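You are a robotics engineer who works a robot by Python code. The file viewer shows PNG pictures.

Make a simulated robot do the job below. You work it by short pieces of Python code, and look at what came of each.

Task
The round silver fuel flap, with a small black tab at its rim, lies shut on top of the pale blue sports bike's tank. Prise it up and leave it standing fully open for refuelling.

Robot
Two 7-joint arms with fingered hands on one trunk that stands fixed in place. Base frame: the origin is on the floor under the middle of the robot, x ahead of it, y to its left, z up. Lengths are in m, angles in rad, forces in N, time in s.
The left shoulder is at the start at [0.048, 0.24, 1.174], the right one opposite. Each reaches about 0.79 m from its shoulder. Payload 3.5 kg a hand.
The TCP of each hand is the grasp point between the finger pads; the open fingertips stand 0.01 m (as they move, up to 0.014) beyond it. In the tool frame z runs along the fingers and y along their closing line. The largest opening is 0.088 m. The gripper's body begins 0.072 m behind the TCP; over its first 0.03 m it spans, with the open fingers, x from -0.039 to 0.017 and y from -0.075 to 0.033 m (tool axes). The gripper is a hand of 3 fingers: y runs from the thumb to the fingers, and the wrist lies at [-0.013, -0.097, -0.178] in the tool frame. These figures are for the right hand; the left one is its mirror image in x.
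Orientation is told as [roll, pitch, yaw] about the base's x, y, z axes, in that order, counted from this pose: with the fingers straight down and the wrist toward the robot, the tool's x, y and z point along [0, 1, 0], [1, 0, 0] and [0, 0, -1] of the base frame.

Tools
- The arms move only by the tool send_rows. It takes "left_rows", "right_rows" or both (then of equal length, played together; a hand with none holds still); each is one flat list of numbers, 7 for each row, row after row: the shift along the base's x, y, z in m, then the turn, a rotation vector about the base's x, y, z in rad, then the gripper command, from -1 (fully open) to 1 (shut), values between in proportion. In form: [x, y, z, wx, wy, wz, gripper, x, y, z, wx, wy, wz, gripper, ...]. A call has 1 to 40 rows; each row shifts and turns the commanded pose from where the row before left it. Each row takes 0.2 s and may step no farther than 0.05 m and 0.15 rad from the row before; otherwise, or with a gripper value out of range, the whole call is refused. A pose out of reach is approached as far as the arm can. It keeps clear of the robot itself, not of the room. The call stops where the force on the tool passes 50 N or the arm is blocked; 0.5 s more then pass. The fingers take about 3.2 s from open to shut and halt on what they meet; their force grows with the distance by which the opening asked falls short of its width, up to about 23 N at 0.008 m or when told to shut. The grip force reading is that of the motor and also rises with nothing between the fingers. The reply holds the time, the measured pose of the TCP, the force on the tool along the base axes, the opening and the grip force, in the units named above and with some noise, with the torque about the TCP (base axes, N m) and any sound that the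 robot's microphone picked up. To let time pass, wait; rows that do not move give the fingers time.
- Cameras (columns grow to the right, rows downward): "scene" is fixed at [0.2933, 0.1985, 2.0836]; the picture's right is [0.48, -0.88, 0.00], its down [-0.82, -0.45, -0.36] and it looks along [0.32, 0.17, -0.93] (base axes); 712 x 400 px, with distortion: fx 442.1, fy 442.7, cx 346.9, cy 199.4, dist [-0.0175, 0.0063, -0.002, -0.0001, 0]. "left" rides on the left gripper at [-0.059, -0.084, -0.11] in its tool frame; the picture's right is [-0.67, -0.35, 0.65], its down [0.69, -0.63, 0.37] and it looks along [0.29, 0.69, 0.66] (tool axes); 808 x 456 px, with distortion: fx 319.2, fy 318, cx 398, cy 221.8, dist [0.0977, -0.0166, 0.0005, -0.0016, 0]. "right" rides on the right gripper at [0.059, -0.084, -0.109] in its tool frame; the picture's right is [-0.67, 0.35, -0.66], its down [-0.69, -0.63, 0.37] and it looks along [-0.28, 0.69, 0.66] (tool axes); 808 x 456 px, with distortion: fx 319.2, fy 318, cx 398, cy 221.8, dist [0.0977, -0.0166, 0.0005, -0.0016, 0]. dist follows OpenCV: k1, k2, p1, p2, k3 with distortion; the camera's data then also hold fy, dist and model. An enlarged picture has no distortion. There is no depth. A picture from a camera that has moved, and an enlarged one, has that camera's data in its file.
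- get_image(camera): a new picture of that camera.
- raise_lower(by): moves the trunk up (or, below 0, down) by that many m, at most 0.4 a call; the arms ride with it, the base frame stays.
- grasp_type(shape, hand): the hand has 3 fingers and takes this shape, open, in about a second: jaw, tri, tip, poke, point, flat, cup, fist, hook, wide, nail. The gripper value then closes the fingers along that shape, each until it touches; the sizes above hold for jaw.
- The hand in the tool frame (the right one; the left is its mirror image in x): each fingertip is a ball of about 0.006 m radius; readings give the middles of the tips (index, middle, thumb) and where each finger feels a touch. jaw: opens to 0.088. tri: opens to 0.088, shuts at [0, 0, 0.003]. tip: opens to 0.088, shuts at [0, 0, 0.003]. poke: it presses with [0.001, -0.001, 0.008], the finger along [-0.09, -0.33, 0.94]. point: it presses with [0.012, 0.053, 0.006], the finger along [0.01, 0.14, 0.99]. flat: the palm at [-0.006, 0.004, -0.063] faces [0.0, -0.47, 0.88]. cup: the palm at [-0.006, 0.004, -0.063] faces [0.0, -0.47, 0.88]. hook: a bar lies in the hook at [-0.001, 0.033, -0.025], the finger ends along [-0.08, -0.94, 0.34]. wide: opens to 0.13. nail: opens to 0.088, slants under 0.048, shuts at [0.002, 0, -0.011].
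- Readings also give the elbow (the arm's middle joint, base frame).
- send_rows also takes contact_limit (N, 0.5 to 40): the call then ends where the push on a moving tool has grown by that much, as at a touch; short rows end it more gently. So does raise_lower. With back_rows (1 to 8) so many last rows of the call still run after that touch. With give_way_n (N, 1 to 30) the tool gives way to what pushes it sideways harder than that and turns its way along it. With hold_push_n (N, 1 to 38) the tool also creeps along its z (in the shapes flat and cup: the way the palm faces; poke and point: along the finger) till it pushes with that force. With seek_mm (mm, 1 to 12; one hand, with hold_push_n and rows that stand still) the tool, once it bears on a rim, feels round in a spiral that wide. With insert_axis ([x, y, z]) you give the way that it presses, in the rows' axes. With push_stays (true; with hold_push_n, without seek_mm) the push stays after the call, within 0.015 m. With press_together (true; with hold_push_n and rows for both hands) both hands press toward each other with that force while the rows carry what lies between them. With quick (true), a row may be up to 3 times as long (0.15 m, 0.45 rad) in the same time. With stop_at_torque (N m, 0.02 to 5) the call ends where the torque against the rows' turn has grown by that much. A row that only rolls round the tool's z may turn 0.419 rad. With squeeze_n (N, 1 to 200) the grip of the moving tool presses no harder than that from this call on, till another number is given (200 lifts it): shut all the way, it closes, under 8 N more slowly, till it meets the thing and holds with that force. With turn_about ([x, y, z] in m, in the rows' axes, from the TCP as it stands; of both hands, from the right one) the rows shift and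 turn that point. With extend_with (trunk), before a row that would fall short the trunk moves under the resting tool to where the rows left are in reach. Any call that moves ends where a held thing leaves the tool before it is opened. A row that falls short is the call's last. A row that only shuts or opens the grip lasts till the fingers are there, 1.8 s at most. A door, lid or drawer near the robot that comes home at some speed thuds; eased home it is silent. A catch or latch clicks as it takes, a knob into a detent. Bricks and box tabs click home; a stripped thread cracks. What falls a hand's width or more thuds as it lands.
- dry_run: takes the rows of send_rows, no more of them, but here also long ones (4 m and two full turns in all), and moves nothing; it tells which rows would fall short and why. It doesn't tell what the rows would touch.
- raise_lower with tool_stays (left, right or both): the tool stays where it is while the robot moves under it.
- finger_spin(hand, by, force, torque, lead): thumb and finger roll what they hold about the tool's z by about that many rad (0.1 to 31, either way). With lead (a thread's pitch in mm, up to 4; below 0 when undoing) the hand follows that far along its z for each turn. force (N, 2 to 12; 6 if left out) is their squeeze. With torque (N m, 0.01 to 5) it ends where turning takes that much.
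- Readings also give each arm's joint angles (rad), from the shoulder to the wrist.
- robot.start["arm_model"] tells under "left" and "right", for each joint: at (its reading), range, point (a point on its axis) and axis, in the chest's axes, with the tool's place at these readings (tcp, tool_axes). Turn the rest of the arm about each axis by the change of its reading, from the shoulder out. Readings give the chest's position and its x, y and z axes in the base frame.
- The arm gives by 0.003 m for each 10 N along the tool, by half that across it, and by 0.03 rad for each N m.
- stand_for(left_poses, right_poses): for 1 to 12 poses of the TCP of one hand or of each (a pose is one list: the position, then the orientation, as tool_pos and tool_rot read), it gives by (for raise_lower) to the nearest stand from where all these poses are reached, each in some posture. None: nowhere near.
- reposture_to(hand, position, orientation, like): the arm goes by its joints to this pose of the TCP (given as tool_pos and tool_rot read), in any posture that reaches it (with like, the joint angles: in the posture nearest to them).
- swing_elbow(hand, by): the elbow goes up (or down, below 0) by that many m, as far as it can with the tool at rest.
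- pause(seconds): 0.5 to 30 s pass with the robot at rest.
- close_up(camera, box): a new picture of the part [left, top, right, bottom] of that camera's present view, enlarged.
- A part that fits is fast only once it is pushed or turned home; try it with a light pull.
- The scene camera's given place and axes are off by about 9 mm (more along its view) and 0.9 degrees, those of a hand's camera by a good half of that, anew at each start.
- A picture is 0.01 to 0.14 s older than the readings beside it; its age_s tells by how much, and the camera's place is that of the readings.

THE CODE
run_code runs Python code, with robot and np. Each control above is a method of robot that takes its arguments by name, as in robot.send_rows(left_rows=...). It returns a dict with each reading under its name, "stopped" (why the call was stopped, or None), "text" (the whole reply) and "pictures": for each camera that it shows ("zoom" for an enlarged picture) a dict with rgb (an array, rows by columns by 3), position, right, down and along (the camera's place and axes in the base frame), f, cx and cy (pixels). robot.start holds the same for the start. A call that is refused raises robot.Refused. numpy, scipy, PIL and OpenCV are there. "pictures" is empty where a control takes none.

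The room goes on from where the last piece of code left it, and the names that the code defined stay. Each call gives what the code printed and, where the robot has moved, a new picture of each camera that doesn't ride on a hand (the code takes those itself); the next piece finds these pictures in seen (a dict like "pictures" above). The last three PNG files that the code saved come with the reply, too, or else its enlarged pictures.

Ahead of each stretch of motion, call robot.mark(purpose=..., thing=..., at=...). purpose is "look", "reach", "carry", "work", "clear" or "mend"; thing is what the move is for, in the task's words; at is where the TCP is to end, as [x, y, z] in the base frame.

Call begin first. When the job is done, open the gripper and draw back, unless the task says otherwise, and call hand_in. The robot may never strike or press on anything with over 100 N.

Request:
begin()

```text
The code runs in /workdir/runs/start0.
clock: 0.0
left_tool_pos: [0.3426, 0.4448, 1.4205]
left_tool_rot: [0.001, 0.0, -0.001]
left_ft_force: [-1.8, -0.3, 0.2]
left_moment: [-0.01, -0.01, 0.06]
left_grip_width: 0.0876
left_finger_force: 0.1
left_shape: jaw
left_fingertips: [[-0.0043, 0.0493, 0.0015], [0.0096, 0.0498, 0.0029], [-0.0008, -0.0498, 0.0006]]
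left_joint angles: [0.267, 2.265, 0.586, 1.206, 2.862, -2.182, 0.876]
left_elbow: [0.0604, 0.4608, 1.3816]
right_tool_pos: [0.4038, 0.0345, 1.4131]
right_tool_rot: [0.001, 0.001, -0.001]
right_ft_force: [0.0, 0.1, 0.3]
right_moment: [-0.01, -0.03, 0.0]
right_grip_width: 0.0877
right_finger_force: 0.1
right_shape: jaw
right_fingertips: [[0.0049, 0.0492, 0.0021], [-0.009, 0.0502, 0.0034], [0.0005, -0.0502, 0.0011]]
right_joint angles: [2.693, 0.646, -1.522, 1.178, -1.881, 2.063, -2.728]
right_elbow: [0.2098, -0.2219, 1.4691]
trunk travel left (down, up): [-0.253, 0.201]
chest position: [0.0052, 0.0015, 1.1779]
chest axes: [[0.994, -0.0006, -0.1097], [0.0004, 1.0, -0.0016], [0.1097, 0.0016, 0.994]]
at 0 s; pictures: scene
```

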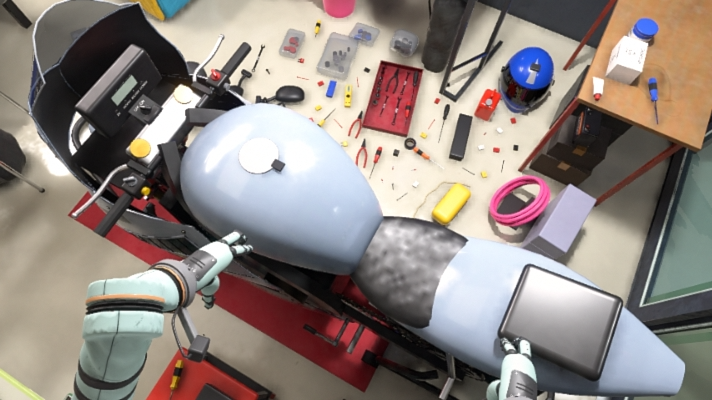

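```python
from PIL import Image
import json
print(robot.start.keys())
print(robot.start['arm_model'])
def info(p): return {k:(np.round(v,4).tolist() if k!='rgb' and not isinstance(v,str) else (v.shape if k=='rgb' else v)) for k,v in p.items()}
S0=robot.get_image(camera='scene')['pictures']['scene']; print(info(S0))
Z0=robot.close_up(camera='scene',box=[220,125,310,185])['pictures']['zoom']; print(info(Z0))
L0=robot.get_image(camera='left')['pictures']['left']; print(info(L0))
R0=robot.get_image(camera='right')['pictures']['right']; print(info(R0))
Image.fromarray(Z0['rgb']).save('z0.png');Image.fromarray(L0['rgb']).save('l0.png');Image.fromarray(R0['rgb']).save('r0.png')
```

```text
dict_keys(['stopped', 'text', 'clock', 'left_tool_pos', 'left_tool_rot', 'left_ft_force', 'left_moment', 'left_grip_width', 'left_finger_force', 'left_shape', 'left_fingertips', 'left_joint angles', 'left_elbow', 'right_tool_pos', 'right_tool_rot', 'right_ft_force', 'right_moment', 'right_grip_width', 'right_finger_force', 'right_shape', 'right_fingertips', 'right_joint angles', 'right_elbow', 'trunk travel left (down, up)', 'chest position', 'chest axes', 'pictures', 'arm_model'])
{'left': {'at': [0.26686, 2.26474, 0.58591, 1.20567, 2.86199, -2.18131, 0.87598], 'range': [[-1.15192, 2.96706], [-0.40143, 2.56563], [-2.56563, 2.56563], [0.03491, 2.51327], [-2.86234, 2.86234], [-2.86234, 2.86234], [-3.00197, 3.00197]], 'point': [[0.0378, 0.1711, 0.0013], [0.043, 0.2383, 0.0021], [0.0338, 0.308, 0.0588], [0.0315, 0.4587, 0.209], [0.0755, 0.4736, 0.2929], [0.1897, 0.452, 0.4487], [0.2275, 0.4521, 0.4087]], 'axis': [[0.0007, -0.9549, -0.2971], [0.9642, -0.0782, 0.2535], [0.1025, -0.7717, -0.6277], [0.7371, 0.4827, -0.473], [-0.5874, 0.1113, -0.8016], [-0.8274, -0.5537, -0.0946], [-0.6866, -0.0016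, 0.727]], 'slides': [False, False, False, False, False, False, False], 'tcp': [0.3057, 0.4397, 0.2827], 'tool_axes': [[0.0006, 1.0, 0.0028], [0.9938, -0.0009, 0.1108], [0.1108, 0.0027, -0.9938]]}, 'right': {'at': [2.69357, 0.64542, -1.52228, 1.17757, -1.88234, 2.06368, -2.72708], 'range': [[-1.15192, 2.96706], [-0.40143, 2.56563], [-2.56563, 2.56563], [0.03491, 2.51327], [-2.86234, 2.86234], [-2.86234, 2.86234], [-3.00197, 3.00197]], 'point': [[0.0379, -0.1749, 0.0007], [0.0464, -0.2312, 0.0368], [0.0831, -0.2379, 0.1191], [0.1717, -0.2248, 0.3121], [0.2043, -0.1564, 0.371], [0.2529, 0.0165, 0.4452], [0.2906, 0.0166, 0.4051]], 'axis': [[-0.0003, -0.9558, 0.294], [0.902, -0.1272, -0.4125], [0.4061, -0.0743, 0.9108], [-0.9081, 0.0791, 0.4113], [0.2503, 0.8898, 0.3817], [0.0895, 0.7946, -0.6005], [0.6853, 0.0019, -0.7282]], 'slides': [False, False, False, False, False, False, False], 'tcp': [0.3686, 0.0297, 0.279], 'tool_axes': [[0.0008, 1.0, 0.0034], [0.994, -0.0011, 0.1091], [0.1091, 0.0033, -0.994]]}}
{'position': [0.2933, 0.1985, 2.0836], 'right': [0.4823, -0.876, 0.0], 'down': [-0.8164, -0.4495, -0.3624], 'along': [0.3175, 0.1748, -0.932], 'f': 442.1, 'cx': 346.9, 'cy': 199.4, 'fy': 442.7, 'dist': [-0.0175, 0.0063, -0.002, -0.0001, 0.0], 'model': 'radial', 'age_s': 0.052, 'rgb': (400, 712, 3)}
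{'position': [0.2933, 0.1985, 2.0836], 'right': [0.4823, -0.876, 0.0], 'down': [-0.8164, -0.4495, -0.3624], 'along': [0.3175, 0.1748, -0.932], 'f': 2930.2, 'cx': 899.0, 'cy': 492.3, 'age_s': 0.052, 'rgb': (398, 712, 3)}
{'position': [0.2564, 0.3862, 1.5312], 'right': [-0.351, -0.6699, -0.6542], 'down': [-0.6292, 0.6862, -0.3651], 'along': [0.6935, 0.2836, -0.6624], 'f': 319.2, 'cx': 398.0, 'cy': 221.8, 'fy': 318.0, 'dist': [0.0977, -0.0166, 0.0005, -0.0016, 0.0], 'model': 'radial', 'age_s': 0.046, 'rgb': (456, 808, 3)}
{'position': [0.3204, 0.0928, 1.5216], 'right': [0.3496, -0.6694, 0.6555], 'down': [-0.6314, -0.6853, -0.3631], 'along': [0.6922, -0.2869, -0.6622], 'f': 319.2, 'cx': 398.0, 'cy': 221.8, 'fy': 318.0, 'dist': [0.0977, -0.0166, 0.0005, -0.0016, 0.0], 'model': 'radial', 'age_s': 0.048, 'rgb': (456, 808, 3)}
at 0 s; pictures: z0.png, l0.png, r0.png
```

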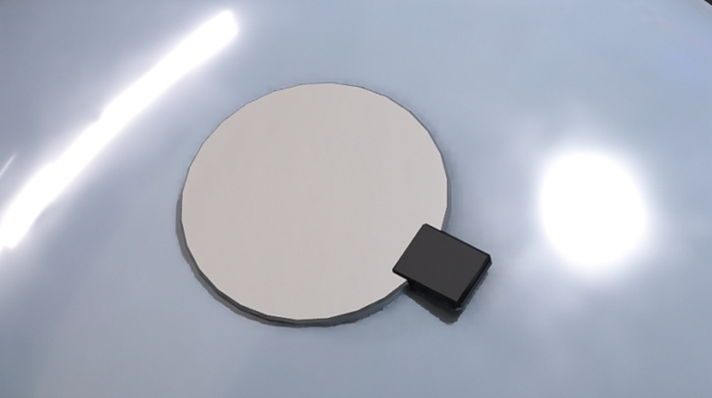

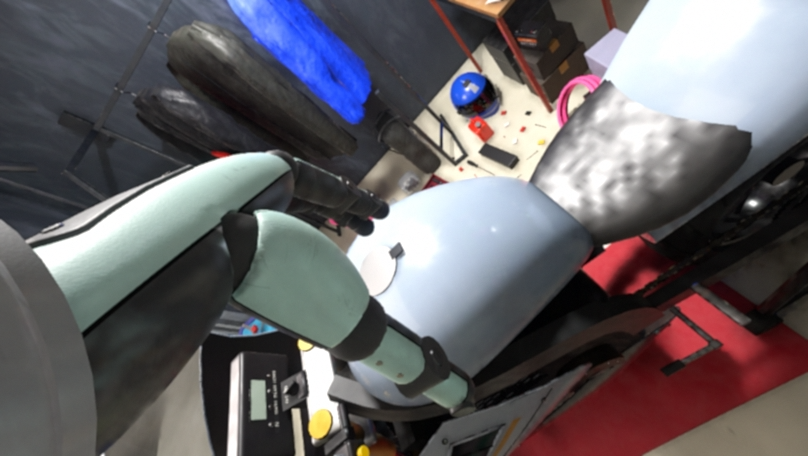

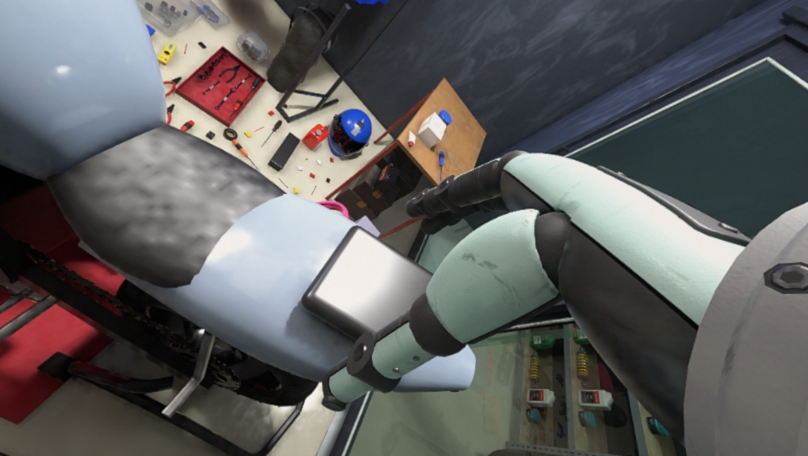

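```python
ZL0=robot.close_up(camera='left',box=[330,230,454,300])['pictures']['zoom']; print(info(ZL0))
Image.fromarray(ZL0['rgb']).save('zl0.png')
Z1=robot.close_up(camera='scene',box=[140,80,420,290])['pictures']['zoom']; print(info(Z1))
Image.fromarray(Z1['rgb']).save('z1.png')
```

```text
{'position': [0.2564, 0.3862, 1.5312], 'right': [-0.351, -0.6699, -0.6542], 'down': [-0.6292, 0.6862, -0.3651], 'along': [0.6935, 0.2836, -0.6624], 'f': 2082.4, 'cx': 442.3, 'cy': -53.5, 'age_s': 0.046, 'rgb': (455, 808, 3)}
{'position': [0.2933, 0.1985, 2.0836], 'right': [0.4823, -0.876, 0.0], 'down': [-0.8164, -0.4495, -0.3624], 'along': [0.3175, 0.1748, -0.932], 'f': 834.8, 'cx': 483.0, 'cy': 225.4, 'age_s': 0.052, 'rgb': (398, 712, 3)}
at 0 s; pictures: zl0.png, z1.png
```

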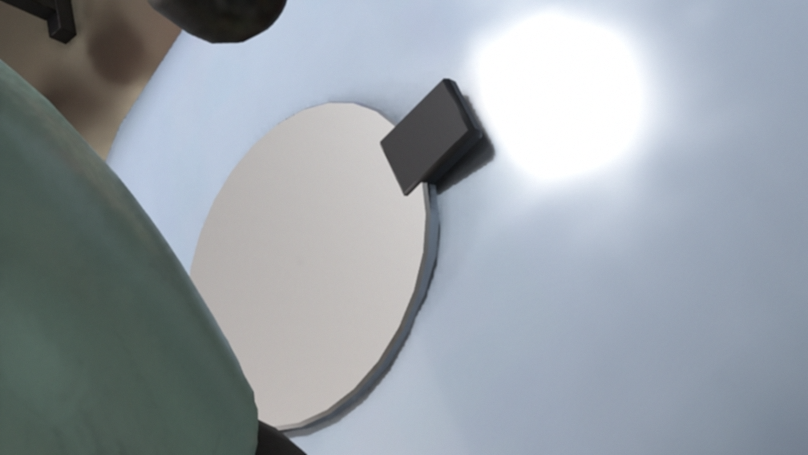

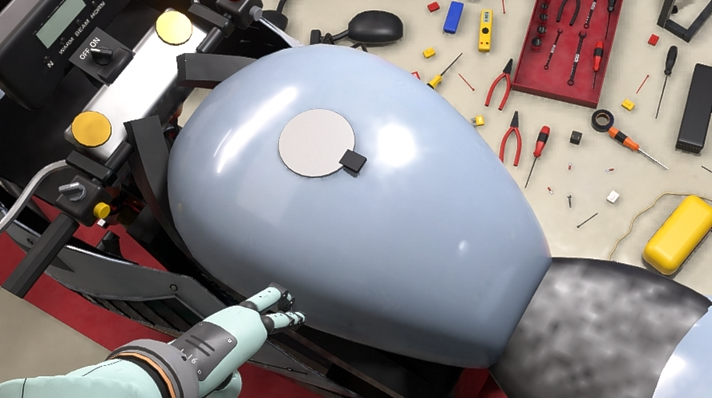

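```python
import cv2
from scipy.spatial.transform import Rotation as Rot
from scipy.optimize import least_squares
np.set_printoptions(precision=4,suppress=True)
def ray(p,uv):
    u,v=uv
    if 'dist' in p:
        K=np.array([[p['f'],0,p['cx']],[0,p['fy'],p['cy']],[0,0,1]])
        x,y=cv2.undistortPoints(np.array([[[u,v]]],float),K,np.array(p['dist']))[0,0]
    else: x,y=(u-p['cx'])/p['f'],(v-p['cy'])/p['f']
    d=np.array(p['right'])*x+np.array(p['down'])*y+np.array(p['along'])
    return np.array(p['position']),d/np.linalg.norm(d)
def proj(p,X):
    X=np.atleast_2d(X)-np.array(p['position'])
    c=np.stack([X@np.array(p['right']),X@np.array(p['down']),X@np.array(p['along'])],1)
    if 'dist' in p:
        K=np.array([[p['f'],0,p['cx']],[0,p['fy'],p['cy']],[0,0,1]])
        return cv2.projectPoints(c,np.zeros(3),np.zeros(3),K,np.array(p['dist']))[0][:,0]
    return np.stack([c[:,0]/c[:,2]*p['f']+p['cx'],c[:,1]/c[:,2]*p['f']+p['cy']],1)
def tri(*rs):
    A=np.zeros((3,3));b=np.zeros(3)
    for o,d in rs:
        M=np.eye(3)-np.outer(d,d);A+=M;b+=M@o
    X=np.linalg.solve(A,b)
    return X,[np.linalg.norm(np.cross(X-o,d)) for o,d in rs]
def onz(p,uv,z):
    o,d=ray(p,uv);return o+d*(z-o[2])/d[2]
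sc=[(424,224),(490,256),(457,302),(393,270)]
lc=[(381,142),(445,79),(469,128),(405,194)]
T=[]
for a,b in zip(sc,lc):
    X,e=tri(ray(Z0,a),ray(ZL0,b));T.append(X);print(X,e)
T=np.array(T)
for z in [T[:,2].mean()-0.008]:
    for uv in [(181,205),(325,83),(448,195),(305,320)]: print(onz(Z0,uv,z))
    for uv in [(340,102),(192,270),(426,215),(290,427),(390,340),(250,155)]: print(onz(ZL0,uv,z))
```

```text
[0.618  0.5812 1.1507] [np.float64(0.010645002114685363), np.float64(0.01064500211468524)]
[0.6203 0.5563 1.1473] [np.float64(0.011515368424339577), np.float64(0.011515368424339614)]
[0.5978 0.5549 1.1518] [np.float64(0.011152610330558206), np.float64(0.011152610330558156)]
[0.5964 0.58   1.1533] [np.float64(0.010619061426693404), np.float64(0.010619061426693631)]
[0.5865 0.6535 1.1428]
[0.6531 0.6353 1.1428]
[0.636  0.5718 1.1428]
[0.5699 0.5898 1.1428]
[0.6485 0.6034 1.1428]
[0.6433 0.6717 1.1428]
[0.5956 0.5943 1.1428]
[0.5754 0.6591 1.1428]
[0.5734 0.6199 1.1428]
[0.6597 0.6381 1.1428]
at 0 s; pictures: none, as the robot has not moved
```

```python
def crop(p,box,s,name,g=0.5):
    im=(255*(p['rgb']/255.)**g).astype(np.uint8)
    im=Image.fromarray(im).crop(box);im=im.resize((im.width*s,im.height*s),Image.BICUBIC);im.save(name)
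crop(Z0,(370,200,530,340),5,'a.png');crop(ZL0,(360,60,520,220),5,'b.png')
ZH=robot.close_up(camera='scene',box=[160,220,320,310])['pictures']['zoom']
def toolR(rpy):
    return Rot.from_euler('xyz',rpy).as_matrix()@np.array([[0,1,0],[1,0,0],[0,0,-1.]]).T
st=robot.start
tipsL=np.array(st['left_tool_pos'])+np.array(st['left_fingertips'])@toolR(st['left_tool_rot']).T
tipsR=np.array(st['right_tool_pos'])+np.array(st['right_fingertips'])@toolR(st['right_tool_rot']).T
def draw(p,pts,name,r=3):
    im=p['rgb'].copy()
    for u,v in proj(p,pts): cv2.circle(im,(int(round(u)),int(round(v))),r,(255,0,0),1)
    Image.fromarray(im).save(name)
draw(ZH,tipsL,'c.png');print(proj(ZH,tipsL),proj(L0,tipsL),proj(R0,tipsR))
```

```text
[[366.725   54.0784]
 [336.0976  36.1185]
 [195.321  292.494 ]] [[379.7418 209.5699]
 [365.7016 226.288 ]
 [458.2761 384.2714]] [[415.0029 209.5937]
 [429.5958 226.0083]
 [334.6659 392.4159]]
at 0 s; pictures: a.png, b.png, c.png
```

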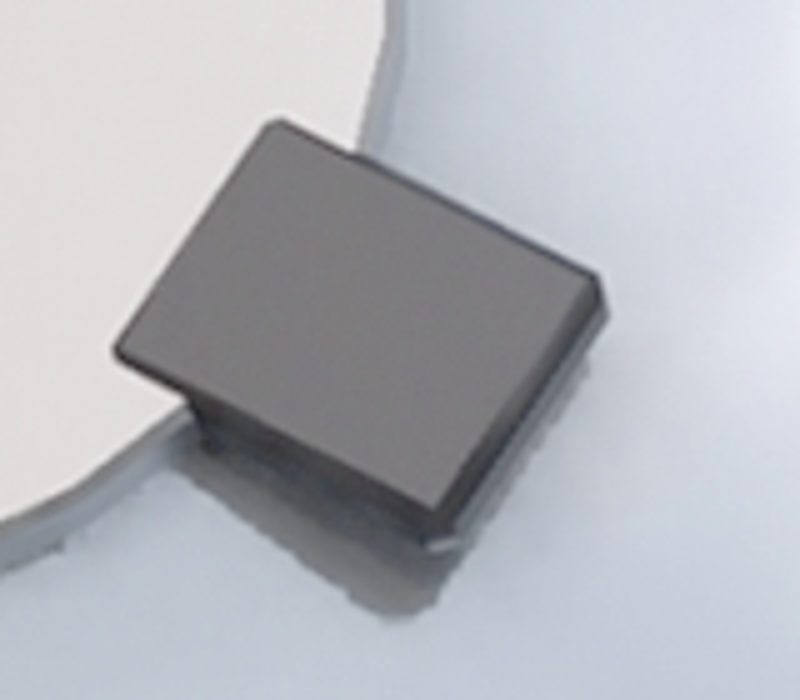

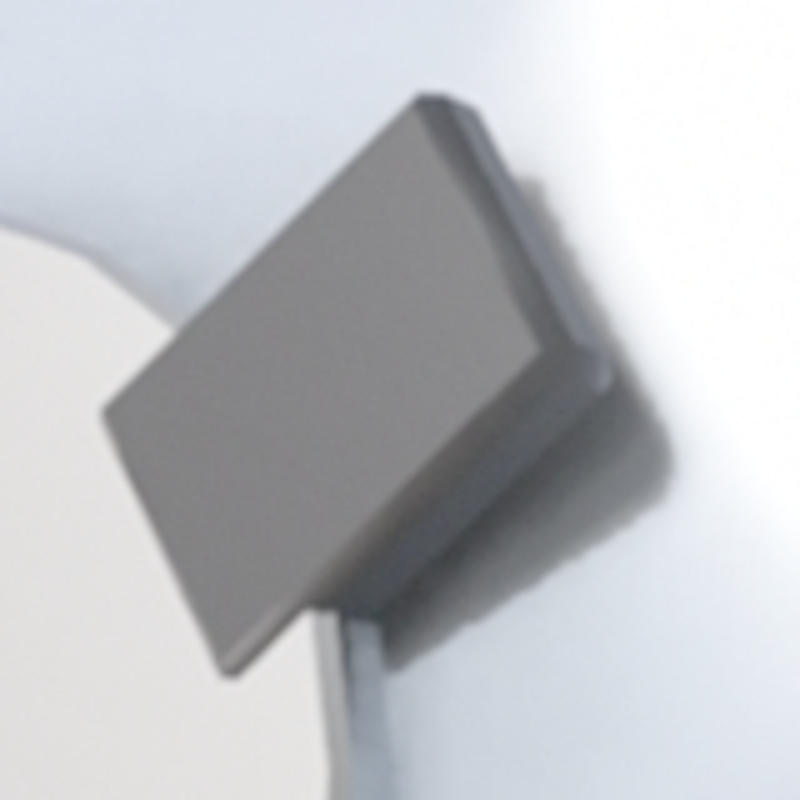

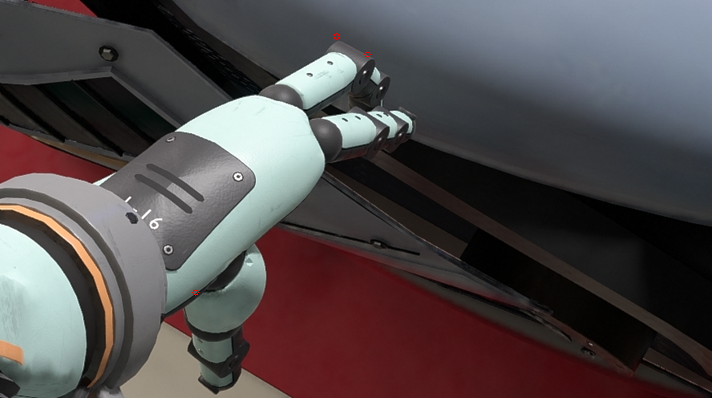

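```python
ZF=robot.close_up(camera='left',box=[300,175,424,245])['pictures']['zoom']
ZT=robot.close_up(camera='left',box=[390,345,530,424])['pictures']['zoom']
def drawballs(p,pts,name,g=0.6,extra=None):
    im=(255*(p['rgb']/255.)**g).astype(np.uint8).copy()
    for X,(u,v) in zip(pts,proj(p,pts)):
        d=(X-np.array(p['position']))@np.array(p['along'])
        cv2.circle(im,(int(round(u)),int(round(v))),int(0.006/d*p['f']),(255,0,0),1)
    if extra is not None:
        for u,v in proj(p,extra): cv2.circle(im,(int(round(u)),int(round(v))),2,(0,255,0),-1)
    Image.fromarray(im).save(name)
drawballs(ZF,tipsL,'a.png');drawballs(ZT,tipsL,'b.png')
print(proj(ZF,tipsL),proj(ZT,tipsL))
for k in (0.5,0.85):
  print([tri(ray(Z0,np.array(a)-k*np.array([38,80])*Z0['f']/ZH['f']),ray(ZL0,b)) for a,b in zip(sc,lc)])
for roll in (0.6,0.8,1.0):
    r=robot.stand_for(left_poses=[[0.63,0.50,1.22,roll,0,0],[0.63,0.57,1.14,roll,0,0],[0.63,0.62,1.22,roll,0,0],[0.63,0.70,1.23,roll,0,0]])
    print(roll,r['text'])
```

```text
[[ 515.7439  224.5056]
 [ 424.8927  333.2737]
 [1016.076  1334.838 ]] [[ -62.0106 -781.5371]
 [-144.9204 -682.2764]
 [ 394.5875  231.7412]]
[(array([0.6447, 0.6056, 1.123 ]), [np.float64(0.001973403173090225), np.float64(0.001973403173089962)]), (array([0.646 , 0.5785, 1.1212]), [np.float64(0.0023856058316241904), np.float64(0.0023856058316242194)]), (array([0.6231, 0.5776, 1.1246]), [np.float64(0.0021750676861860244), np.float64(0.0021750676861861666)]), (array([0.6229, 0.6051, 1.124 ]), [np.float64(0.0021145508889004517), np.float64(0.0021145508889005597)])]
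[(array([0.6633, 0.6228, 1.1044]), [np.float64(0.004452515444178529), np.float64(0.004452515444178393)]), (array([0.6637, 0.5941, 1.104 ]), [np.float64(0.004355961304476074), np.float64(0.004355961304476092)]), (array([0.6405, 0.5934, 1.1066]), [np.float64(0.004468554355388844), np.float64(0.004468554355388929)]), (array([0.6414, 0.6228, 1.1043]), [np.float64(0.00420581925033287), np.float64(0.004205819250332603)])]
0.6 by: None
0.8 by: None
1.0 by: None
at 0 s; pictures: scene, a.png, b.png
```

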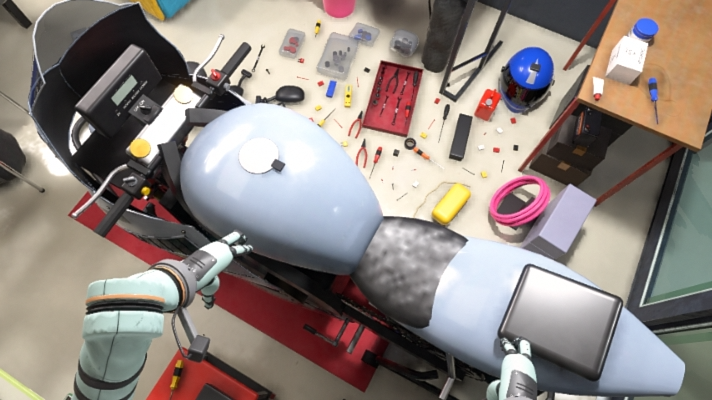

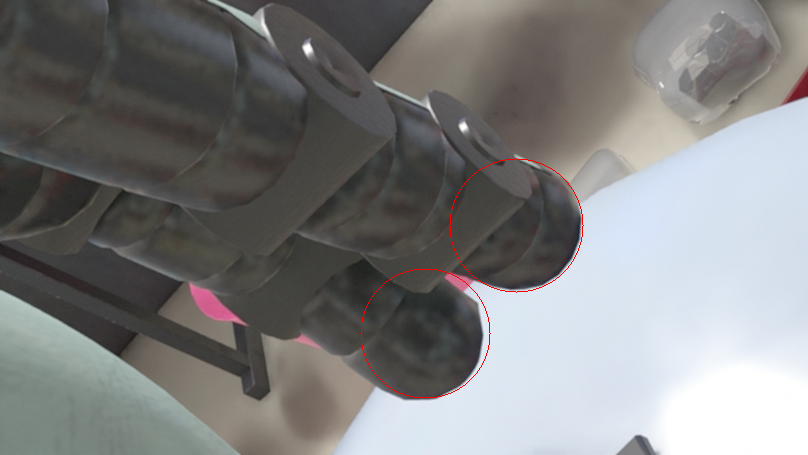

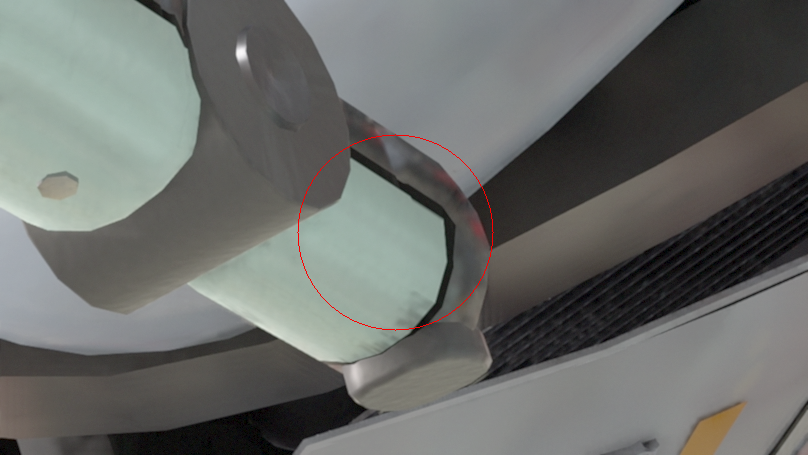

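```python
AM=robot.start['arm_model']['left']
cp=np.array(st['chest position']);cA=np.array(st['chest axes']).T
q0=np.array(AM['at']);rng=np.array(AM['range']);Pj=np.array(AM['point']);Aj=np.array(AM['axis']);Aj/=np.linalg.norm(Aj,axis=1)[:,None]
def fk(q,cp=cp,cA=cA):
    R=np.eye(3);t=np.zeros(3);pts=[]
    for i in range(7):
        pts.append(cp+cA@(R@Pj[i]+t))
        Ri=Rot.from_rotvec(Aj[i]*(q[i]-q0[i])).as_matrix()
        t=t+R@(Pj[i]-Ri@Pj[i]);R=R@Ri
    return cp+cA@(R@np.array(AM['tcp'])+t),cA@R@np.array(AM['tool_axes']).T,np.array(pts)
def ik(p,R,qs,cp=cp,cA=cA):
    def f(q):
        a,b,_=fk(q,cp,cA)
        return np.r_[a-p,0.3*Rot.from_matrix(b@R.T).as_rotvec(),0.001*(q-qs)]
    s=least_squares(f,np.clip(qs,rng[:,0]+1e-3,rng[:,1]-1e-3),bounds=(rng[:,0],rng[:,1]),max_nfev=60)
    return s.x,np.linalg.norm(s.fun[:6])
print(fk(q0))
P=[[0.64,0.59,1.115],[0.64,0.62,1.19],[0.64,0.69,1.215],[0.64,0.73,1.205]]
for rpy in [(0,0,0),(0.8,0,0),(0.8,-0.3,0),(0.8,0,-0.3),(1.1,0,-0.3),(1.1,0,-0.6),(0,-0.4,0.6),(0,-0.7,0.6),(0,-0.7,1.0),(0,-0.7,1.57),(0.5,-0.5,0)]:
    out=[]
    for p in P:
        out.append(robot.stand_for(left_poses=[list(p)+list(rpy)])['text'])
    w=[np.linalg.norm(np.array(p)+toolR(rpy)@np.array([0.013,-0.097,-0.178])-np.array([0.048,0.24,1.174])) for p in P]
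    print(rpy,out,np.round(w,3))
```

```text
(array([0.3403, 0.4415, 1.4247]), array([[ 0.0013,  1.    ,  0.0011],
       [ 1.    , -0.0013,  0.001 ],
       [ 0.0011,  0.0011, -1.    ]]), array([[0.043 , 0.1726, 1.1748],
       [0.0483, 0.2398, 1.1749],
       [0.0454, 0.3096, 1.2321],
       [0.0596, 0.4605, 1.3815],
       [0.1126, 0.4755, 1.46  ],
       [0.2432, 0.4541, 1.6024],
       [0.2764, 0.4541, 1.5585]]))
(0, 0, 0) ['by: None', 'by: None', 'by: None', 'by: None'] [0.625 0.661 0.712 0.736]
(0.8, 0, 0) ['by: -0.1', 'by: None', 'by: None', 'by: None'] [0.551 0.579 0.621 0.64 ]
(0.8, -0.3, 0) ['by: -0.1', 'by: 0.0', 'by: None', 'by: None'] [0.516 0.541 0.584 0.605]
(0.8, 0, -0.3) ['by: 0.0', 'by: None', 'by: None', 'by: None'] [0.54  0.57  0.616 0.638]
(1.1, 0, -0.3) ['by: -0.1', 'by: 0.0', 'by: None', 'by: None'] [0.511 0.536 0.579 0.6  ]
(1.1, 0, -0.6) ['by: -0.1', 'by: 0.0', 'by: None', 'by: None'] [0.51  0.537 0.585 0.61 ]
(0, -0.4, 0.6) ['by: -0.1', 'by: None', 'by: None', 'by: None'] [0.533 0.563 0.61  0.632]
(0, -0.7, 0.6) ['by: -0.1', 'by: 0.0', 'by: None', 'by: None'] [0.499 0.522 0.568 0.592]
(0, -0.7, 1.0) ['by: -0.1', 'by: 0.0', 'by: None', 'by: None'] [0.519 0.538 0.576 0.596]
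(0, -0.7, 1.57) ['by: None', 'by: None', 'by: None', 'by: None'] [0.601 0.616 0.645 0.661]
(0.5, -0.5, 0) ['by: -0.1', 'by: 0.0', 'by: None', 'by: None'] [0.511 0.539 0.587 0.611]
at 0 s; pictures: scene
```

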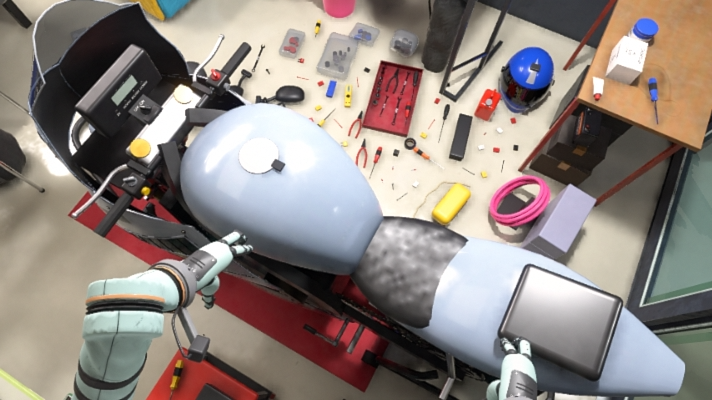

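```python
def rows_to(p0,R0_,p1,R1,g,n=None,ds=0.04,da=0.12):
    dp=np.array(p1)-np.array(p0);dw=Rot.from_matrix(R1@R0_.T).as_rotvec()
    if n is None: n=int(max(1,np.ceil(np.linalg.norm(dp)/ds),np.ceil(np.linalg.norm(dw)/da)))
    return [list(dp/n)+list(dw/n)+[g] for _ in range(n)]
def flat(r): return [float(x) for row in r for x in row]
p0=np.array(st['left_tool_pos']);Rs=toolR(st['left_tool_rot'])
for rpy in [(0.8,0,0),(1.1,0,-0.3),(1.4,0,-0.3),(0,-0.7,0.6),(0.6,-0.45,0)]:
    R=toolR(rpy);q=q0.copy()
    for s in np.linspace(0,1,12)[1:]:
        q,e=ik(p0+s*(np.array(P[0])-p0),Rot.from_rotvec(s*Rot.from_matrix(R@Rs.T).as_rotvec()).as_matrix()@Rs,q)
    print(rpy)
    for p in P:
        q,e=ik(np.array(p),R,q);print('  ',p,q,round(e,4),fk(q)[2][3])
    rows=rows_to(p0,Rs,P[0],R,0,n=1)
    for a,b in zip(P[:-1],P[1:]): rows+=rows_to(a,R,b,R,0,n=1)
    print(robot.dry_run(left_rows=flat(rows))['text'])
```

```text
(0.8, 0, 0)
   [0.64, 0.59, 1.115] [-1.1519  2.5656  0.8596  0.9559  1.5923 -0.7844  0.3754] 0.0222 [0.2382 0.4239 1.2949]
   [0.64, 0.62, 1.19] [-1.1519  2.5656  1.0161  0.7299  1.7731 -0.8895  0.0563] 0.0247 [0.239  0.421  1.2983]
   [0.64, 0.69, 1.215] [-1.1519  2.5656  0.8624  0.5403  2.0672 -0.7724 -0.2637] 0.049 [0.2382 0.4238 1.295 ]
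   [0.64, 0.73, 1.205] [-1.1519  2.5656  0.6476  0.5074  2.3107 -0.653  -0.4154] 0.0653 [0.2363 0.4282 1.291 ]
left hand would fall short: row 1, 2, 3, 4 (row 1: joint 1, 2 at its end (1 is at the shoulder); short by 0.029 m and 0.052 rad; no clear posture reaches the last pose from here; with extend_with the robot looks for a place from which the rows are in reach)
left fingertips at the last pose, as now bent (base frame): [[0.687, 0.726, 1.203], [0.688, 0.736, 1.212], [0.588, 0.729, 1.207]]
(1.1, 0, -0.3)
   [0.64, 0.59, 1.115] [-1.1057  2.5643  0.6598  1.0936  0.9963 -0.4991  0.5902] 0.0 [0.2343 0.4258 1.2993]
   [0.64, 0.62, 1.19] [-1.0773  2.5188  0.7936  0.9057  1.467  -0.5027 -0.0373] 0.0 [0.2249 0.4318 1.3059]
   [0.64, 0.69, 1.215] [-1.1519  2.5656  0.6641  0.579   2.2657 -0.3908 -0.8045] 0.015 [0.2365 0.4278 1.2912]
   [0.64, 0.73, 1.205] [-1.1519  2.5656  0.4491  0.5605  2.7371 -0.2968 -1.1597] 0.0346 [0.2338 0.4324 1.2881]
left hand would fall short: row 3, 4 (row 3: joint 1, 2 at its end (1 is at the shoulder); short by 0.031 m and 0.0 rad; another posture of the arm reaches the last pose; with extend_with the robot looks for a place from which the rows are in reach)
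left fingertips at the last pose, as now bent (base frame): [[0.685, 0.713, 1.202], [0.688, 0.72, 1.214], [0.59, 0.744, 1.207]]
(1.4, 0, -0.3)
   [0.64, 0.59, 1.115] [-1.1519  2.5656  0.6566  1.2224  0.5126 -0.7928  1.0328] 0.0054 [0.2364 0.428  1.2911]
   [0.64, 0.62, 1.19] [-1.012   2.5552  0.5656  1.0913  0.6592 -0.5889  0.7723] 0.0 [0.2268 0.4251 1.3135]
   [0.64, 0.69, 1.215] [-1.1519  2.5656  0.5883  0.7394  0.8129 -0.2669  0.4584] 0.003 [0.2356 0.4294 1.29  ]
   [0.64, 0.73, 1.205] [-1.1519  2.5656  0.4104  0.7062  0.4317 -0.152   0.9215] 0.023 [0.2332 0.4333 1.2876]
left hand would fall short: row 4 (row 4: joint 1, 2 at its end (1 is at the shoulder); short by 0.038 m and 0.0 rad; another posture of the arm reaches the last pose; with extend_with the robot looks for a place from which the rows are in reach)
left fingertips at the last pose, as now bent (base frame): [[0.685, 0.715, 1.203], [0.687, 0.718, 1.216], [0.59, 0.744, 1.208]]
(0, -0.7, 0.6)
   [0.64, 0.59, 1.115] [-1.1314  2.4597  0.6989  1.1862  0.5796 -0.6112  2.2378] 0.0 [0.2137 0.4488 1.2941]
   [0.64, 0.62, 1.19] [-0.9457  2.4862  0.5135  1.0359  0.8989 -0.4023  1.8686] 0.0 [0.2087 0.4385 1.3201]
   [0.64, 0.69, 1.215] [-1.1519  2.5656  0.4572  0.5741  2.3171 -0.1633  0.4667] 0.0046 [0.2339 0.4322 1.2882]
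   [0.64, 0.73, 1.205] [-1.1519  2.5594  0.3056  0.5842  2.8623 -0.0856  0.001 ] 0.0283 [0.2302 0.4369 1.2865]
left hand would fall short: row 4 (row 4: joint 1, 2 at its end (1 is at the shoulder); short by 0.041 m and 0.0 rad; another posture of the arm reaches the last pose; with extend_with the robot looks for a place from which the rows are in reach)
left fingertips at the last pose, as now bent (base frame): [[0.673, 0.746, 1.238], [0.666, 0.758, 1.238], [0.607, 0.707, 1.175]]
(0.6, -0.45, 0)
   [0.64, 0.59, 1.115] [-1.1181  2.4768  0.7107  1.1044  0.8485 -0.4015  1.2694] 0.0 [0.2172 0.4444 1.2967]
   [0.64, 0.62, 1.19] [-1.114   2.4413  0.8892  0.8974  1.4954 -0.4157  0.4662] 0.0 [0.2107 0.4483 1.3003]
   [0.64, 0.69, 1.215] [-1.1519  2.5656  0.5171  0.5131  2.8623 -0.3474 -0.6238] 0.0153 [0.2347 0.4309 1.289 ]
   [0.64, 0.73, 1.205] [-1.1519  2.5171  0.5054  0.56    2.8623 -0.2797 -0.6802] 0.0398 [0.2244 0.4417 1.2885]
left hand would fall short: row 3, 4 (row 3: joint 1, 2 at its end (1 is at the shoulder); short by 0.026 m and 0.0 rad; no clear posture reaches the last pose from here; with extend_with the robot looks for a place from which the rows are in reach)
left fingertips at the last pose, as now bent (base frame): [[0.684, 0.725, 1.225], [0.682, 0.737, 1.232], [0.593, 0.729, 1.185]]
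at 0 s; pictures: scene
```

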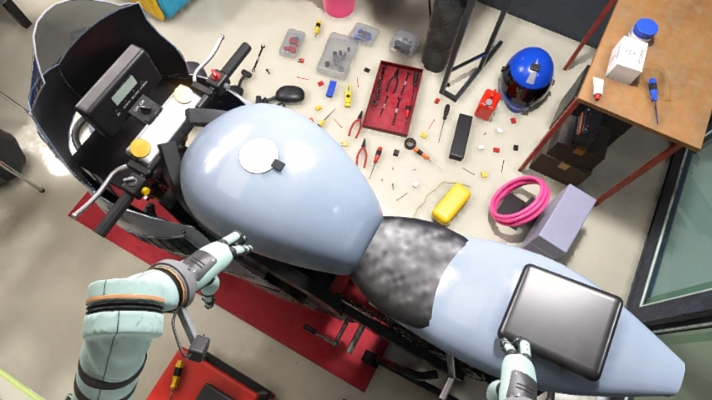

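```python
rs=np.random.RandomState(0)
def allik(p,R,n=25):
    out=[]
    for i in range(n):
        qs=rs.uniform(rng[:,0],rng[:,1]);q,e=ik(np.array(p),R,qs);out.append((e,q))
    out.sort(key=lambda x:x[0]);return out
for q4 in (0.035,0.2,0.3,0.5,0.7,0.9):
    q=q0.copy();q[3]=q4;pts=fk(q)[2];print(q4,np.linalg.norm(pts[5]-pts[1]))
for rpy in [(0.8,0,0),(1.0,0,0),(1.0,-0.1,-0.15),(1.1,0,-0.3),(1.4,0,-0.2),(0,-0.7,0.6)]:
    R=toolR(rpy);q=np.array([1.5,0.7,-1.0,1.0,0.5,-0.5,0.5])
    print(rpy)
    for p in P:
        q,e=ik(np.array(p),R,q);print('  ',p,q,round(e,4),fk(q)[2][3],robot.stand_for(left_poses=[list(p)+list(rpy)])['text'])
```

```text
0.035 0.5878937942737693
0.2 0.5898192615639302
0.3 0.5890344636972802
0.5 0.5830564288581962
0.7 0.5712564645757442
0.9 0.5537527372769853
(0.8, 0, 0)
   [0.64, 0.59, 1.115] [ 1.3568  1.2652 -1.0254  1.0457  1.1409 -1.2655  0.3116] 0.0 [0.2583 0.466  1.2109] by: -0.1
   [0.64, 0.62, 1.19] [ 1.5222  1.223  -0.9817  0.7959  1.2154 -1.2905  0.0497] 0.0 [0.2729 0.448  1.2412] by: None
   [0.64, 0.69, 1.215] [ 1.6975  1.0634 -0.9268  0.1947  1.2073 -1.0398 -0.4711] 0.0136 [0.3041 0.4024 1.2699] by: None
   [0.64, 0.73, 1.205] [ 1.6597  1.1176 -1.084   0.1959  1.386  -0.9404 -0.5475] 0.032 [0.2961 0.4168 1.2604] by: None
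(1.0, 0, 0)
   [0.64, 0.59, 1.115] [ 1.3343  1.266  -1.0834  1.1424  0.9365 -1.2961  0.4138] 0.0 [0.257  0.4676 1.2049] by: -0.1
   [0.64, 0.62, 1.19] [ 1.4721  1.2623 -1.0424  0.9628  1.0245 -1.2779  0.1641] 0.0 [0.2636 0.4583 1.233 ] by: None
   [0.64, 0.69, 1.215] [ 1.6097  1.1253 -1.027   0.4192  1.0607 -0.9964 -0.3089] 0.0 [0.2943 0.4221 1.2509] by: None
   [0.64, 0.73, 1.205] [ 1.6386  1.0834 -1.1593  0.1961  1.2278 -0.8084 -0.5294] 0.015 [0.3034 0.4106 1.2508] by: None
(1.0, -0.1, -0.15)
   [0.64, 0.59, 1.115] [ 1.2852  1.3904 -1.1241  1.2829  0.8596 -1.0519  0.4274] 0.0 [0.2265 0.4892 1.212 ] by: -0.1
   [0.64, 0.62, 1.19] [ 1.4165  1.3996 -1.0838  1.1247  1.0298 -1.0441  0.1461] 0.0 [0.2302 0.4835 1.2363] by: 0.0
   [0.64, 0.69, 1.215] [ 1.489   1.3146 -1.0396  0.719   1.1756 -0.8652 -0.3025] 0.0 [0.2521 0.4663 1.2417] by: None
   [0.64, 0.73, 1.205] [ 1.5936  1.1282 -1.0157  0.1996  1.3848 -0.6865 -0.8266] 0.0018 [0.2936 0.4239 1.2477] by: None
(1.1, 0, -0.3)
   [0.64, 0.59, 1.115] [ 1.2289  1.4217 -1.0767  1.3187  0.8449 -0.9478  0.1976] 0.0 [0.216 0.496 1.209] by: -0.1
   [0.64, 0.62, 1.19] [ 1.3642  1.4351 -1.0409  1.1653  1.0547 -0.9521 -0.0993] 0.0 [0.2194 0.4908 1.2331] by: 0.0
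   [0.64, 0.69, 1.215] [ 1.4329  1.3534 -0.9856  0.7727  1.2512 -0.8117 -0.5729] 0.0 [0.2412 0.4757 1.2368] by: None
   [0.64, 0.73, 1.205] [ 1.5049  1.2004 -0.8877  0.3463  1.4079 -0.707  -1.042 ] 0.0 [0.2766 0.4451 1.2379] by: None
(1.4, 0, -0.2)
   [0.64, 0.59, 1.115] [ 1.1949  1.3498 -1.1356  1.3611  0.4559 -1.1526  0.4729] 0.0 [0.2295 0.4886 1.1904] by: -0.1
   [0.64, 0.62, 1.19] [ 1.3203  1.4079 -1.118   1.2723  0.5899 -1.0547  0.2368] 0.0 [0.2243 0.4897 1.2204] by: -0.1
   [0.64, 0.69, 1.215] [ 1.3843  1.3958 -1.1493  0.9823  0.6444 -0.7726 -0.0269] 0.0 [0.2302 0.4848 1.2286] by: 0.0
   [0.64, 0.73, 1.205] [ 1.3961  1.34   -1.1856  0.7541  0.6784 -0.5746 -0.1807] 0.0 [0.2438 0.476  1.223 ] by: None
(0, -0.7, 0.6)
   [0.64, 0.59, 1.115] [ 0.8315  1.3558 -0.5274  1.3721  0.571  -0.9653  1.4202] 0.0 [0.1923 0.5081 1.1542] by: -0.1
   [0.64, 0.62, 1.19] [ 0.9982  1.4021 -0.5288  1.2343  0.7771 -0.9429  1.1593] 0.0 [0.2009 0.5053 1.1869] by: 0.0
   [0.64, 0.69, 1.215] [ 1.1577  1.3579 -0.5469  0.8627  0.9511 -0.7464  0.7167] 0.0 [0.2226 0.4924 1.2023] by: None
   [0.64, 0.73, 1.205] [ 1.2762  1.2687 -0.5283  0.5316  1.1011 -0.6035  0.3091] 0.0 [0.2491 0.4735 1.2094] by: None
at 0 s; pictures: scene
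```

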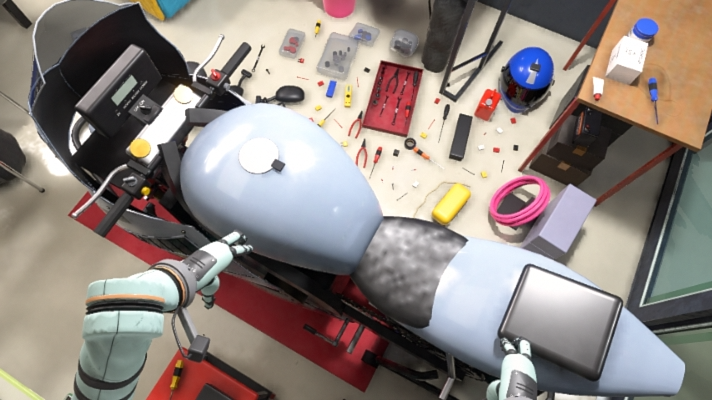

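```python
rpy1=(0.9,0,-0.1);p1=np.array([0.625,0.53,1.195])
q1,e=ik(p1,toolR(rpy1),np.array([1.45,1.45,-1.05,1.2,1.2,-1.3,0.3]));print(q1,e)
for s in np.linspace(0,1,11):
    a,b,pts=fk(q0+s*(q1-q0));print(round(s,1),a,'cam',a+b@np.array([-0.059,-0.084,-0.11]),'wr',pts[5],'elb',pts[3])
# nearby parts of the bike, rough
for nm,a,b in [('fork cap L',(140,148),(321,424)),('seat corner near',(352,275),(592,245)),('seat far',(384,217),(531,182))]:
    print(nm,tri(ray(S0,np.array(a)-0.62*np.array([38,80])*S0['f']/ZH['f']),ray(L0,b)))
```

```text
[ 1.5058  1.3538 -1.0767  1.3197  1.214  -1.4773  0.3867] 1.7576160932993492e-06
0.0 [0.3403 0.4415 1.4247] cam [0.2561 0.3825 1.5345] wr [0.2432 0.4541 1.6024] elb [0.0596 0.4605 1.3815]
0.1 [0.3482 0.4991 1.3981] cam [0.269  0.431  1.5063] wr [0.2462 0.5009 1.5734] elb [0.0565 0.4802 1.3586]
0.2 [0.3599 0.5479 1.3635] cam [0.287  0.4721 1.4711] wr [0.2578 0.5392 1.5386] elb [0.06   0.4968 1.3346]
0.3 [0.3767 0.5857 1.3241] cam [0.3103 0.5031 1.4308] wr [0.2782 0.5666 1.5004] elb [0.0699 0.5098 1.3109]
0.4 [0.3995 0.6113 1.2835] cam [0.3386 0.5221 1.3882] wr [0.3066 0.5814 1.4613] elb [0.0857 0.5187 1.2887]
0.5 [0.4283 0.6245 1.2456] cam [0.3706 0.5284 1.346 ] wr [0.3413 0.5827 1.4241] elb [0.1067 0.5229 1.2695]
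0.6 [0.4623 0.6261 1.2141] cam [0.4048 0.5226 1.307 ] wr [0.3799 0.5701 1.3909] elb [0.1316 0.5222 1.2545]
0.7 [0.5006 0.6167 1.1917] cam [0.4392 0.5063 1.2734] wr [0.4194 0.5445 1.3631] elb [0.1593 0.5166 1.2443]
0.8 [0.5417 0.5973 1.1806] cam [0.4722 0.4814 1.2466] wr [0.4569 0.5075 1.3414] elb [0.1882 0.5061 1.2397]
0.9 [0.5839 0.5684 1.1816] cam [0.5025 0.4506 1.2277] wr [0.4895 0.4613 1.3258] elb [0.2167 0.491  1.2408]
1.0 [0.625 0.53  1.195] cam [0.5292 0.4162 1.2172] wr [0.5155 0.4089 1.3155] elb [0.2435 0.4717 1.2475]
fork cap L (array([0.5426, 1.0168, 0.9919]), [np.float64(0.0005471992766499616), np.float64(0.0005471992766502753)])
seat corner near (array([0.5512, 0.3422, 0.8111]), [np.float64(0.0020383134099041115), np.float64(0.002038313409904094)])
seat far (array([0.7357, 0.3324, 0.8585]), [np.float64(0.004721555248055002), np.float64(0.004721555248055037)])
at 0 s; pictures: none, as the robot has not moved
```

```python
p1=np.array([0.63,0.535,1.21])
q1,e=ik(p1,toolR(rpy1),q1)
robot.mark(purpose='reach',thing="the fuel flap's black tab",at=p1.tolist())
r=robot.reposture_to(hand='left',position=p1.tolist(),orientation=list(rpy1),like=q1.tolist());print(r['text'])
r1=r
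L1=robot.get_image(camera='left')['pictures']['left'];Image.fromarray(L1['rgb']).save('l1.png');print(info(L1))
def zoomat(cam,p,X,w):
    u,v=proj(p,X)[0];H,W=p['rgb'].shape[:2];h=w*H/W
    l=int(np.clip(u-w/2,0,W-w));t=int(np.clip(v-h/2,0,H-h))
    return robot.close_up(camera=cam,box=[l,t,int(l+w),int(t+h)])['pictures']['zoom']
ZL1=zoomat('left',L1,[0.64,0.62,1.115],240);Image.fromarray(ZL1['rgb']).save('zl1.png')
```

```text
clock: 3.1
left_tool_pos: [0.6299, 0.5354, 1.2093]
left_tool_rot: [0.899, -0.002, -0.099]
left_ft_force: [-0.7, -0.2, -0.3]
left_moment: [0.02, 0.0, 0.01]
left_grip_width: 0.0875
left_finger_force: 0.0
left_shape: jaw
left_fingertips: [[-0.0043, 0.0493, 0.0015], [0.0096, 0.0498, 0.0029], [-0.0008, -0.0498, 0.0006]]
left_joint angles: [1.518, 1.333, -1.021, 1.272, 1.22, -1.506, 0.333]
left_elbow: [0.2494, 0.4667, 1.2478]
right_tool_pos: [0.4035, 0.0349, 1.4134]
right_tool_rot: [-0.001, 0.003, -0.001]
right_ft_force: [-0.6, -0.1, -0.1]
right_moment: [-0.01, -0.01, 0.0]
right_grip_width: 0.0876
right_finger_force: 0.1
right_shape: jaw
right_fingertips: [[0.0049, 0.0492, 0.0021], [-0.009, 0.0502, 0.0034], [0.0005, -0.0502, 0.0011]]
right_joint angles: [2.698, 0.644, -1.524, 1.176, -1.881, 2.068, -2.73]
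right_elbow: [0.2065, -0.2219, 1.4679]
trunk travel left (down, up): [-0.253, 0.201]
chest position: [0.0053, 0.0015, 1.1769]
chest axes: [[0.9938, -0.0002, -0.1111], [0.0, 1.0, -0.0017], [0.1111, 0.0017, 0.9938]]
{'position': [0.5334, 0.4225, 1.2317], 'right': [-0.3365, 0.129, -0.9327], 'down': [-0.5556, 0.7726, 0.3074], 'along': [0.7603, 0.6217, -0.1883], 'f': 319.2, 'cx': 398.0, 'cy': 221.8, 'fy': 318.0, 'dist': [0.0977, -0.0166, 0.0005, -0.0016, 0.0], 'model': 'radial', 'age_s': 0.025, 'rgb': (456, 808, 3)}
at 3 s; pictures: scene, l1.png, zl1.png
```

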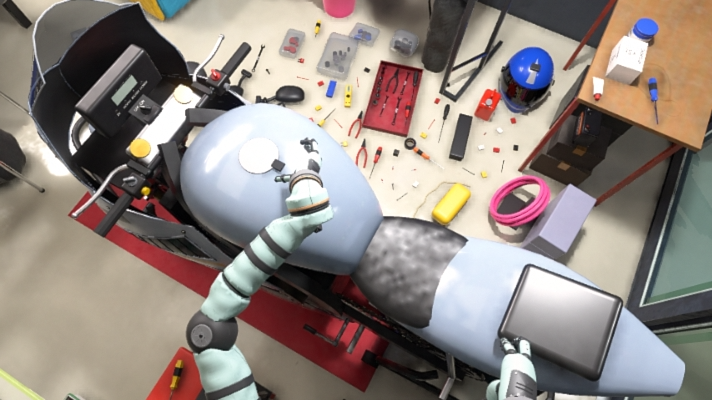

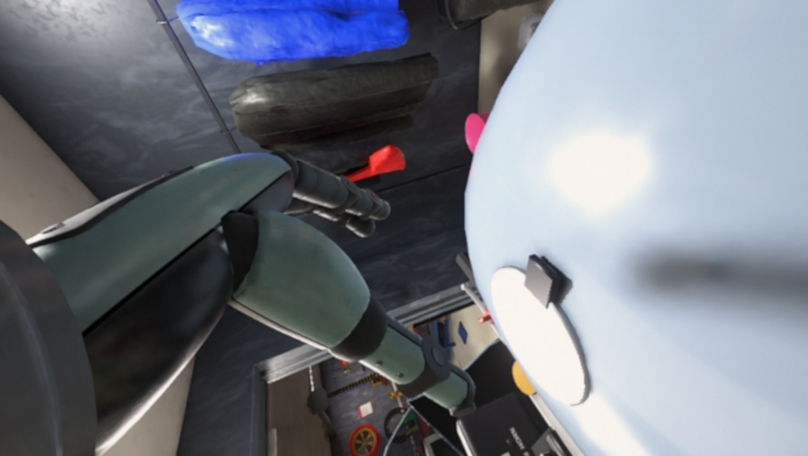

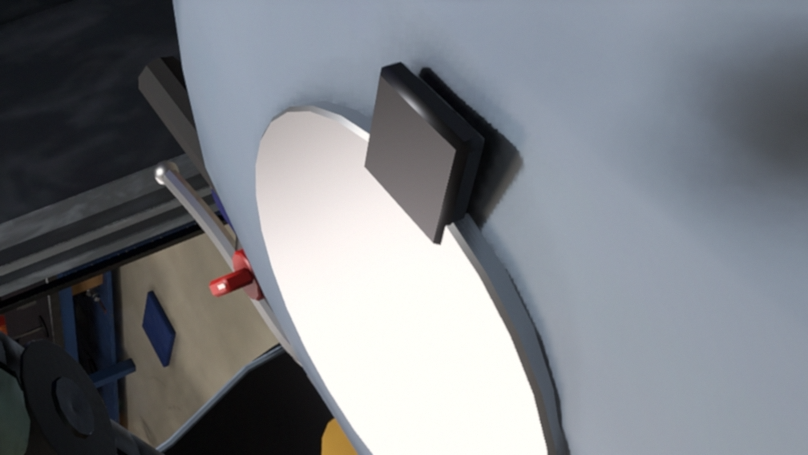

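```python
ZL1b=robot.close_up(camera='left',box=[485,243,619,319])['pictures']['zoom']
ZL1c=robot.close_up(camera='left',box=[390,240,710,420])['pictures']['zoom']
def gam(p,name,g=0.55): Image.fromarray((255*(p['rgb']/255.)**g).astype(np.uint8)).save(name)
gam(ZL1b,'a.png');gam(ZL1c,'b.png',1.0)
l1c=[(365,166),(382,68),(457,150),(434,241)]
for a,b in zip(lc,l1c): print(tri(ray(ZL0,a),ray(ZL1,b)))
```

```text
(array([0.6517, 0.6109, 1.1181]), [np.float64(0.001509711974151007), np.float64(0.0015097119741507555)])
(array([0.6529, 0.5836, 1.1167]), [np.float64(0.0016430833323070708), np.float64(0.0016430833323073225)])
(array([0.6306, 0.5833, 1.1184]), [np.float64(0.0011851183093373205), np.float64(0.0011851183093369486)])
(array([0.6312, 0.6117, 1.1173]), [np.float64(0.00151585946511784), np.float64(0.001515859465117844)])
at 3 s; pictures: a.png, b.png
```

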